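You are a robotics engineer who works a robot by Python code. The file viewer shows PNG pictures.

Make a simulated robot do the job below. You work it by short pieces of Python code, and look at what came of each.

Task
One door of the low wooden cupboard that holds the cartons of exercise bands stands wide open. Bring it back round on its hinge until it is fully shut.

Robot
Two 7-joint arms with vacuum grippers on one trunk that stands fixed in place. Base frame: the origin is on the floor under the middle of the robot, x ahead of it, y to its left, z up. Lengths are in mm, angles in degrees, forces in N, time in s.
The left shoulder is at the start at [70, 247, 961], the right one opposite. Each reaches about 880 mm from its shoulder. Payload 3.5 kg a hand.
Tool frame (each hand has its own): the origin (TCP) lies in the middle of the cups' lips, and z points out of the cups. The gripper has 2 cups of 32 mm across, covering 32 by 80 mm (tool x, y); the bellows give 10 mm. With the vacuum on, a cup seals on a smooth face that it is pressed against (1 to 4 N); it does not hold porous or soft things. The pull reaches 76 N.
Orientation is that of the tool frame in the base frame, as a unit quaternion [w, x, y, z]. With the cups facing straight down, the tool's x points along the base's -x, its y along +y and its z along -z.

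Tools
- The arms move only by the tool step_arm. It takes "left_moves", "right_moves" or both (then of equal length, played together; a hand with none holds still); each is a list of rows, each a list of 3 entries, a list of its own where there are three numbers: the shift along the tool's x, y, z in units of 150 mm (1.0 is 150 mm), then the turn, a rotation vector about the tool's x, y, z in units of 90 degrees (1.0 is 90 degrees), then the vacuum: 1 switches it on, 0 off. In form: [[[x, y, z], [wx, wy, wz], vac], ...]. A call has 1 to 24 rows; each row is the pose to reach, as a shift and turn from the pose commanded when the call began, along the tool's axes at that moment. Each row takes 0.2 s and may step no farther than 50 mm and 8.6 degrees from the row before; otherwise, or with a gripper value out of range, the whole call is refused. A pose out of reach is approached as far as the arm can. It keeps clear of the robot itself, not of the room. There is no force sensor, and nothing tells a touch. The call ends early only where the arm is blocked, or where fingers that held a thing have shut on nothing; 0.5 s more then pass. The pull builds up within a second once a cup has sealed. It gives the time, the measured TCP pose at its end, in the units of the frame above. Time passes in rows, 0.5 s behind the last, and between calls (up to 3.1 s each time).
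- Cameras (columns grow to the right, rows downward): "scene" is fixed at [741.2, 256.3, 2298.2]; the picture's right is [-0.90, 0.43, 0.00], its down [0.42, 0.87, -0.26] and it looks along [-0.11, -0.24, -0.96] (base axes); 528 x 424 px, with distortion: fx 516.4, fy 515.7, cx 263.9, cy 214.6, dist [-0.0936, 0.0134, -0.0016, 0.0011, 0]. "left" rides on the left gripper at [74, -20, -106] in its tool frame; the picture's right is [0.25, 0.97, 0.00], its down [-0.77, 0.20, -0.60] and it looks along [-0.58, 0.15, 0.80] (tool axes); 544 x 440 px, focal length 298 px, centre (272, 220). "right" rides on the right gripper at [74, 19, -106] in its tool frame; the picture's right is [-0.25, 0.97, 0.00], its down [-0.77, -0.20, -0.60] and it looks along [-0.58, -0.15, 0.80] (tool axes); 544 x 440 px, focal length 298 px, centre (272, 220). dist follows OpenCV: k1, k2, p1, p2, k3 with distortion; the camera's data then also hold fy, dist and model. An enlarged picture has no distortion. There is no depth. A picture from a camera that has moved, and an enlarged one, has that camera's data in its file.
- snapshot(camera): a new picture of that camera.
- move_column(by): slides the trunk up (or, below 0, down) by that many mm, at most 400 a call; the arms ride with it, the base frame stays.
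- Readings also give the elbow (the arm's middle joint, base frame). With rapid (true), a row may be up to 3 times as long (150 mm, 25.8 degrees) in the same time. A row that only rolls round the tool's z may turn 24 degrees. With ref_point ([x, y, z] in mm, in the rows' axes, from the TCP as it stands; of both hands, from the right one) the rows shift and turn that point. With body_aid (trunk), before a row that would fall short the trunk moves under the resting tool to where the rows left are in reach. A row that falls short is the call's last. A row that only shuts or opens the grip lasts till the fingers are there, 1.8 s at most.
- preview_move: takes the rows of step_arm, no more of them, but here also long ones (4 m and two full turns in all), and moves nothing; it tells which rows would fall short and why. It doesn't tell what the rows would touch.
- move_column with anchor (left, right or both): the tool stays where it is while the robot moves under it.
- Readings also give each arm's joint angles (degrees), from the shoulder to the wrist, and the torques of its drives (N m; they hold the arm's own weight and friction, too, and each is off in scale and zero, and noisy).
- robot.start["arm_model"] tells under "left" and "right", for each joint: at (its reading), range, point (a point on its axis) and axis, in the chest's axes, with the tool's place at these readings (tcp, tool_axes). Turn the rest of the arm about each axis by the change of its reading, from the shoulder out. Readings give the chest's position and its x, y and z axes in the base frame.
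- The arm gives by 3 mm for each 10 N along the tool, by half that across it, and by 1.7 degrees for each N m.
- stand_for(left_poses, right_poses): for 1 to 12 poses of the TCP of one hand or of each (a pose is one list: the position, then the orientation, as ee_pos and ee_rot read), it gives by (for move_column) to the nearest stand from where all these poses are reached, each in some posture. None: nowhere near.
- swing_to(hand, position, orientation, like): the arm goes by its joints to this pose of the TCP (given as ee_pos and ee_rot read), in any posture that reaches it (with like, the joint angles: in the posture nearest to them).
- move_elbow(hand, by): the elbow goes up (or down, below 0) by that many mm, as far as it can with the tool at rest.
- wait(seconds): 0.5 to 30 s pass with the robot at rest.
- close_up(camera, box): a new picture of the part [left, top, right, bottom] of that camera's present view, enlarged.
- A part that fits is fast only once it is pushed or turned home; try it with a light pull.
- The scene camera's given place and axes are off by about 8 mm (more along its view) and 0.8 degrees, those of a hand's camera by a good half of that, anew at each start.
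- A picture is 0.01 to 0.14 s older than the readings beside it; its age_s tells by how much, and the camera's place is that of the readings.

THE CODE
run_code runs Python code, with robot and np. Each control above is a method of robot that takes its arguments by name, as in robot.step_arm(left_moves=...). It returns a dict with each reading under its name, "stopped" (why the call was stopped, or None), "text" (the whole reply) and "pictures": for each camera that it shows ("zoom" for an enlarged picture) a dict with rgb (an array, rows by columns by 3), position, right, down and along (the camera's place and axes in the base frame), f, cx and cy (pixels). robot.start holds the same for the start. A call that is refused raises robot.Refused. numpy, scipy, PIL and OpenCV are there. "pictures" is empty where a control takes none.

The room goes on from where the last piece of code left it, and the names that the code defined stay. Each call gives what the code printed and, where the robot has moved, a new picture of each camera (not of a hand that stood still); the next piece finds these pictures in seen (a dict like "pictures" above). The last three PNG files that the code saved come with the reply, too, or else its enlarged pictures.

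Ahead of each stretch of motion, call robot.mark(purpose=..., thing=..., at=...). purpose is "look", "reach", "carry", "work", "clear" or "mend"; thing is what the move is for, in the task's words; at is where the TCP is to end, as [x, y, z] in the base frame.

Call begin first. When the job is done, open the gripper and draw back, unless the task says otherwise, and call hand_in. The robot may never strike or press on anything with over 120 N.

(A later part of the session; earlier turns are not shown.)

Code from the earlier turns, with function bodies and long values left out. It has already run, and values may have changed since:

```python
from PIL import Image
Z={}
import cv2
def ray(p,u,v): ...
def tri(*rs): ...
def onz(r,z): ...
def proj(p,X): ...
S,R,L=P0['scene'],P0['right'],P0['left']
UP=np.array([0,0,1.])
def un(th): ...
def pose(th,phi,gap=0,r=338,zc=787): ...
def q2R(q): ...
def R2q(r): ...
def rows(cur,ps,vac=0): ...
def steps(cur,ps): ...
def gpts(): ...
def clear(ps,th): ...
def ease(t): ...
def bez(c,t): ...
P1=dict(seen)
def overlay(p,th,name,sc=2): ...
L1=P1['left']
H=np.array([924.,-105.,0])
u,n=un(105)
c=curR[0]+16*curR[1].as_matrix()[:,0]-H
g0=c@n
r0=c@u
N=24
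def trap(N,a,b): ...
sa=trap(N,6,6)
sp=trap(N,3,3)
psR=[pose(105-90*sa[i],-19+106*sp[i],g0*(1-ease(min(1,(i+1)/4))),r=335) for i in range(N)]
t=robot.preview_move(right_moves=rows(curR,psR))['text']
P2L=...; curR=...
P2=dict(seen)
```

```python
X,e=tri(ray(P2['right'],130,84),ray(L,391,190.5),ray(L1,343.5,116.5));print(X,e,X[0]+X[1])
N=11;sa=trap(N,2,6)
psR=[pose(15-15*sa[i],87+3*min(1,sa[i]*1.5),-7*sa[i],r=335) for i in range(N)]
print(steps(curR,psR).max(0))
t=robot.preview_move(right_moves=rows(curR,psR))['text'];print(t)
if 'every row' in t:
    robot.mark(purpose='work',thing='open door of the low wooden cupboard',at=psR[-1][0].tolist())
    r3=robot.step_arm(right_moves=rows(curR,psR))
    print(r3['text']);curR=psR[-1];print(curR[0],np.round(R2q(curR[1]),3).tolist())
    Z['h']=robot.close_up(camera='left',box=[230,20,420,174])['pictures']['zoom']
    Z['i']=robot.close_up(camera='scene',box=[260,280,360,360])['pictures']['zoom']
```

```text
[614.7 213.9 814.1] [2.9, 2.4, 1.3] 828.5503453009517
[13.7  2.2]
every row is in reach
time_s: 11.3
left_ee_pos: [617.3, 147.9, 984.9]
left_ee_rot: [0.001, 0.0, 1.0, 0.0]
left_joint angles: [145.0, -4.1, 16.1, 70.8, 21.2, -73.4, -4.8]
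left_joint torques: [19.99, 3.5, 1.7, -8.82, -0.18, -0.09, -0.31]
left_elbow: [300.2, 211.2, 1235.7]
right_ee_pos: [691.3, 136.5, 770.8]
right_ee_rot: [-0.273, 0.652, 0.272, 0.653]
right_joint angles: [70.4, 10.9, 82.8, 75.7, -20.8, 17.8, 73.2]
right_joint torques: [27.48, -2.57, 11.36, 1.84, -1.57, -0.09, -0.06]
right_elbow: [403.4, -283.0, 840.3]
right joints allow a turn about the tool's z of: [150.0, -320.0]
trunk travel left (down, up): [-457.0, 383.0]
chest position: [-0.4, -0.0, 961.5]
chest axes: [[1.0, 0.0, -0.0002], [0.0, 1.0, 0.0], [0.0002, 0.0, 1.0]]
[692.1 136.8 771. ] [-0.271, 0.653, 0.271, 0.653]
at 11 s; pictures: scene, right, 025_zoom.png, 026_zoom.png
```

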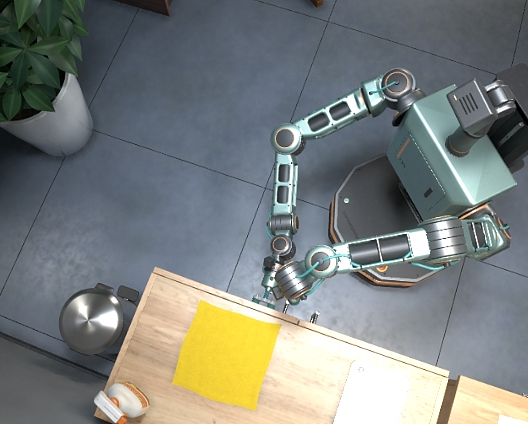

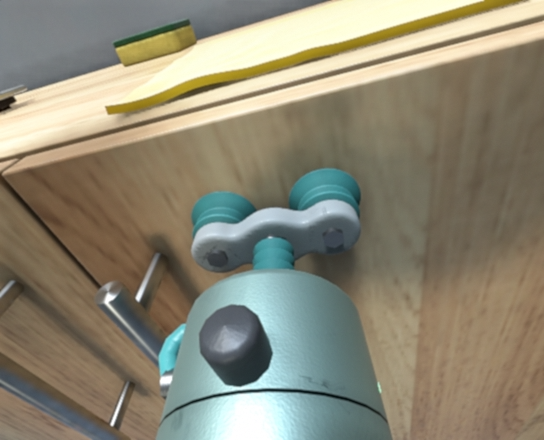

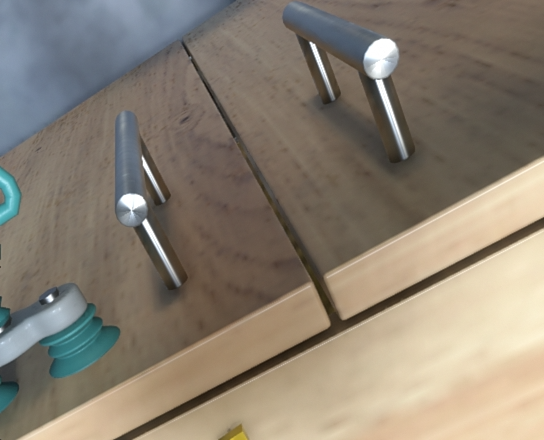

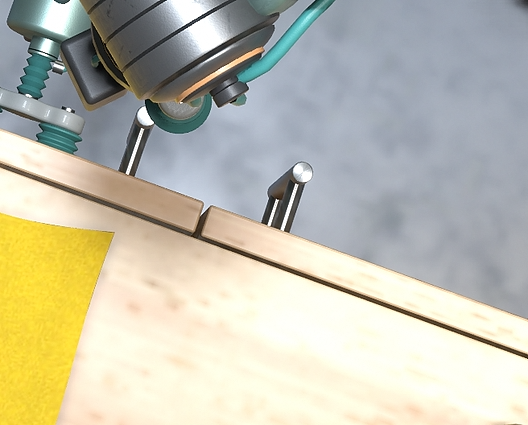

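```python
N=8;u,n=un(0)
psR=[(curR[0]+n*150*ease((i+1)/N),curR[1]) for i in range(N)]
t=robot.preview_move(right_moves=rows(curR,psR))['text'];print(t)
if 'every row' in t:
    robot.mark(purpose='clear',thing='door of the low wooden cupboard',at=psR[-1][0].tolist())
    r4=robot.step_arm(right_moves=rows(curR,psR))
    print(r4['text']);curR=psR[-1]
    Z['j']=robot.close_up(camera='left',box=[230,20,420,174])['pictures']['zoom']
    Z['k']=robot.close_up(camera='scene',box=[50,190,342,424])['pictures']['zoom']
```

```text
every row is in reach
time_s: 13.3
left_ee_pos: [617.3, 147.9, 985.0]
left_ee_rot: [0.001, 0.0, 1.0, 0.0]
left_joint angles: [145.0, -4.1, 16.1, 70.7, 21.2, -73.5, -4.8]
left_joint torques: [20.28, 2.96, 2.32, -8.88, -0.16, -0.11, -0.33]
left_elbow: [299.3, 213.5, 1236.6]
right_ee_pos: [587.1, 30.2, 771.3]
right_ee_rot: [-0.272, 0.654, 0.271, 0.652]
right_joint angles: [67.8, 32.3, 78.8, 108.7, -29.8, 26.5, 61.9]
right_joint torques: [21.82, -0.53, 10.89, 2.39, -1.47, -0.47, -0.1]
right_elbow: [362.4, -410.4, 836.5]
right joints allow a turn about the tool's z of: [140.0, -270.0]
trunk travel left (down, up): [-457.0, 383.0]
chest position: [-0.4, -0.1, 961.0]
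chest axes: [[1.0, 0.0, -0.0002], [0.0, 1.0, 0.0001], [0.0002, -0.0001, 1.0]]
at 13 s; pictures: scene, right, 030_zoom.png, 031_zoom.png
```

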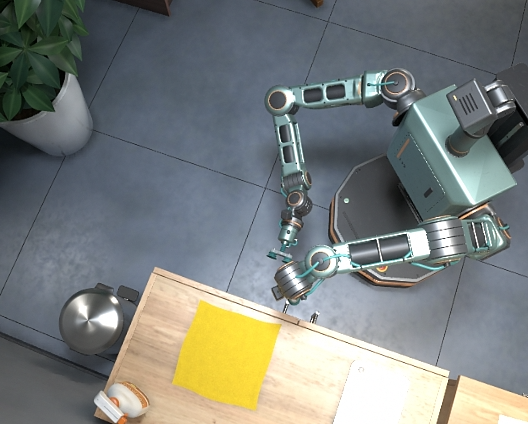

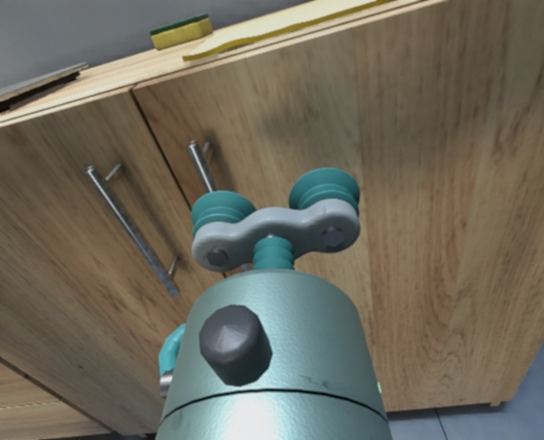

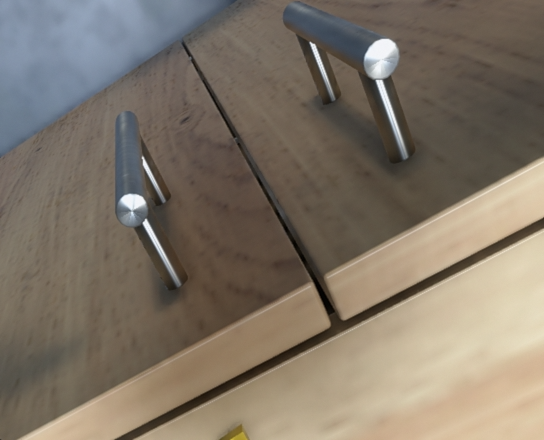

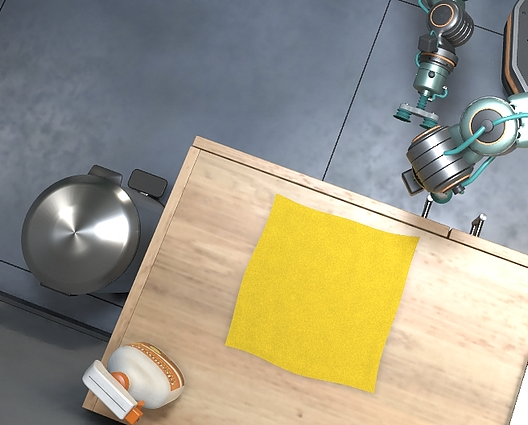

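Request:
hand_in()

```text
Handed in.
```

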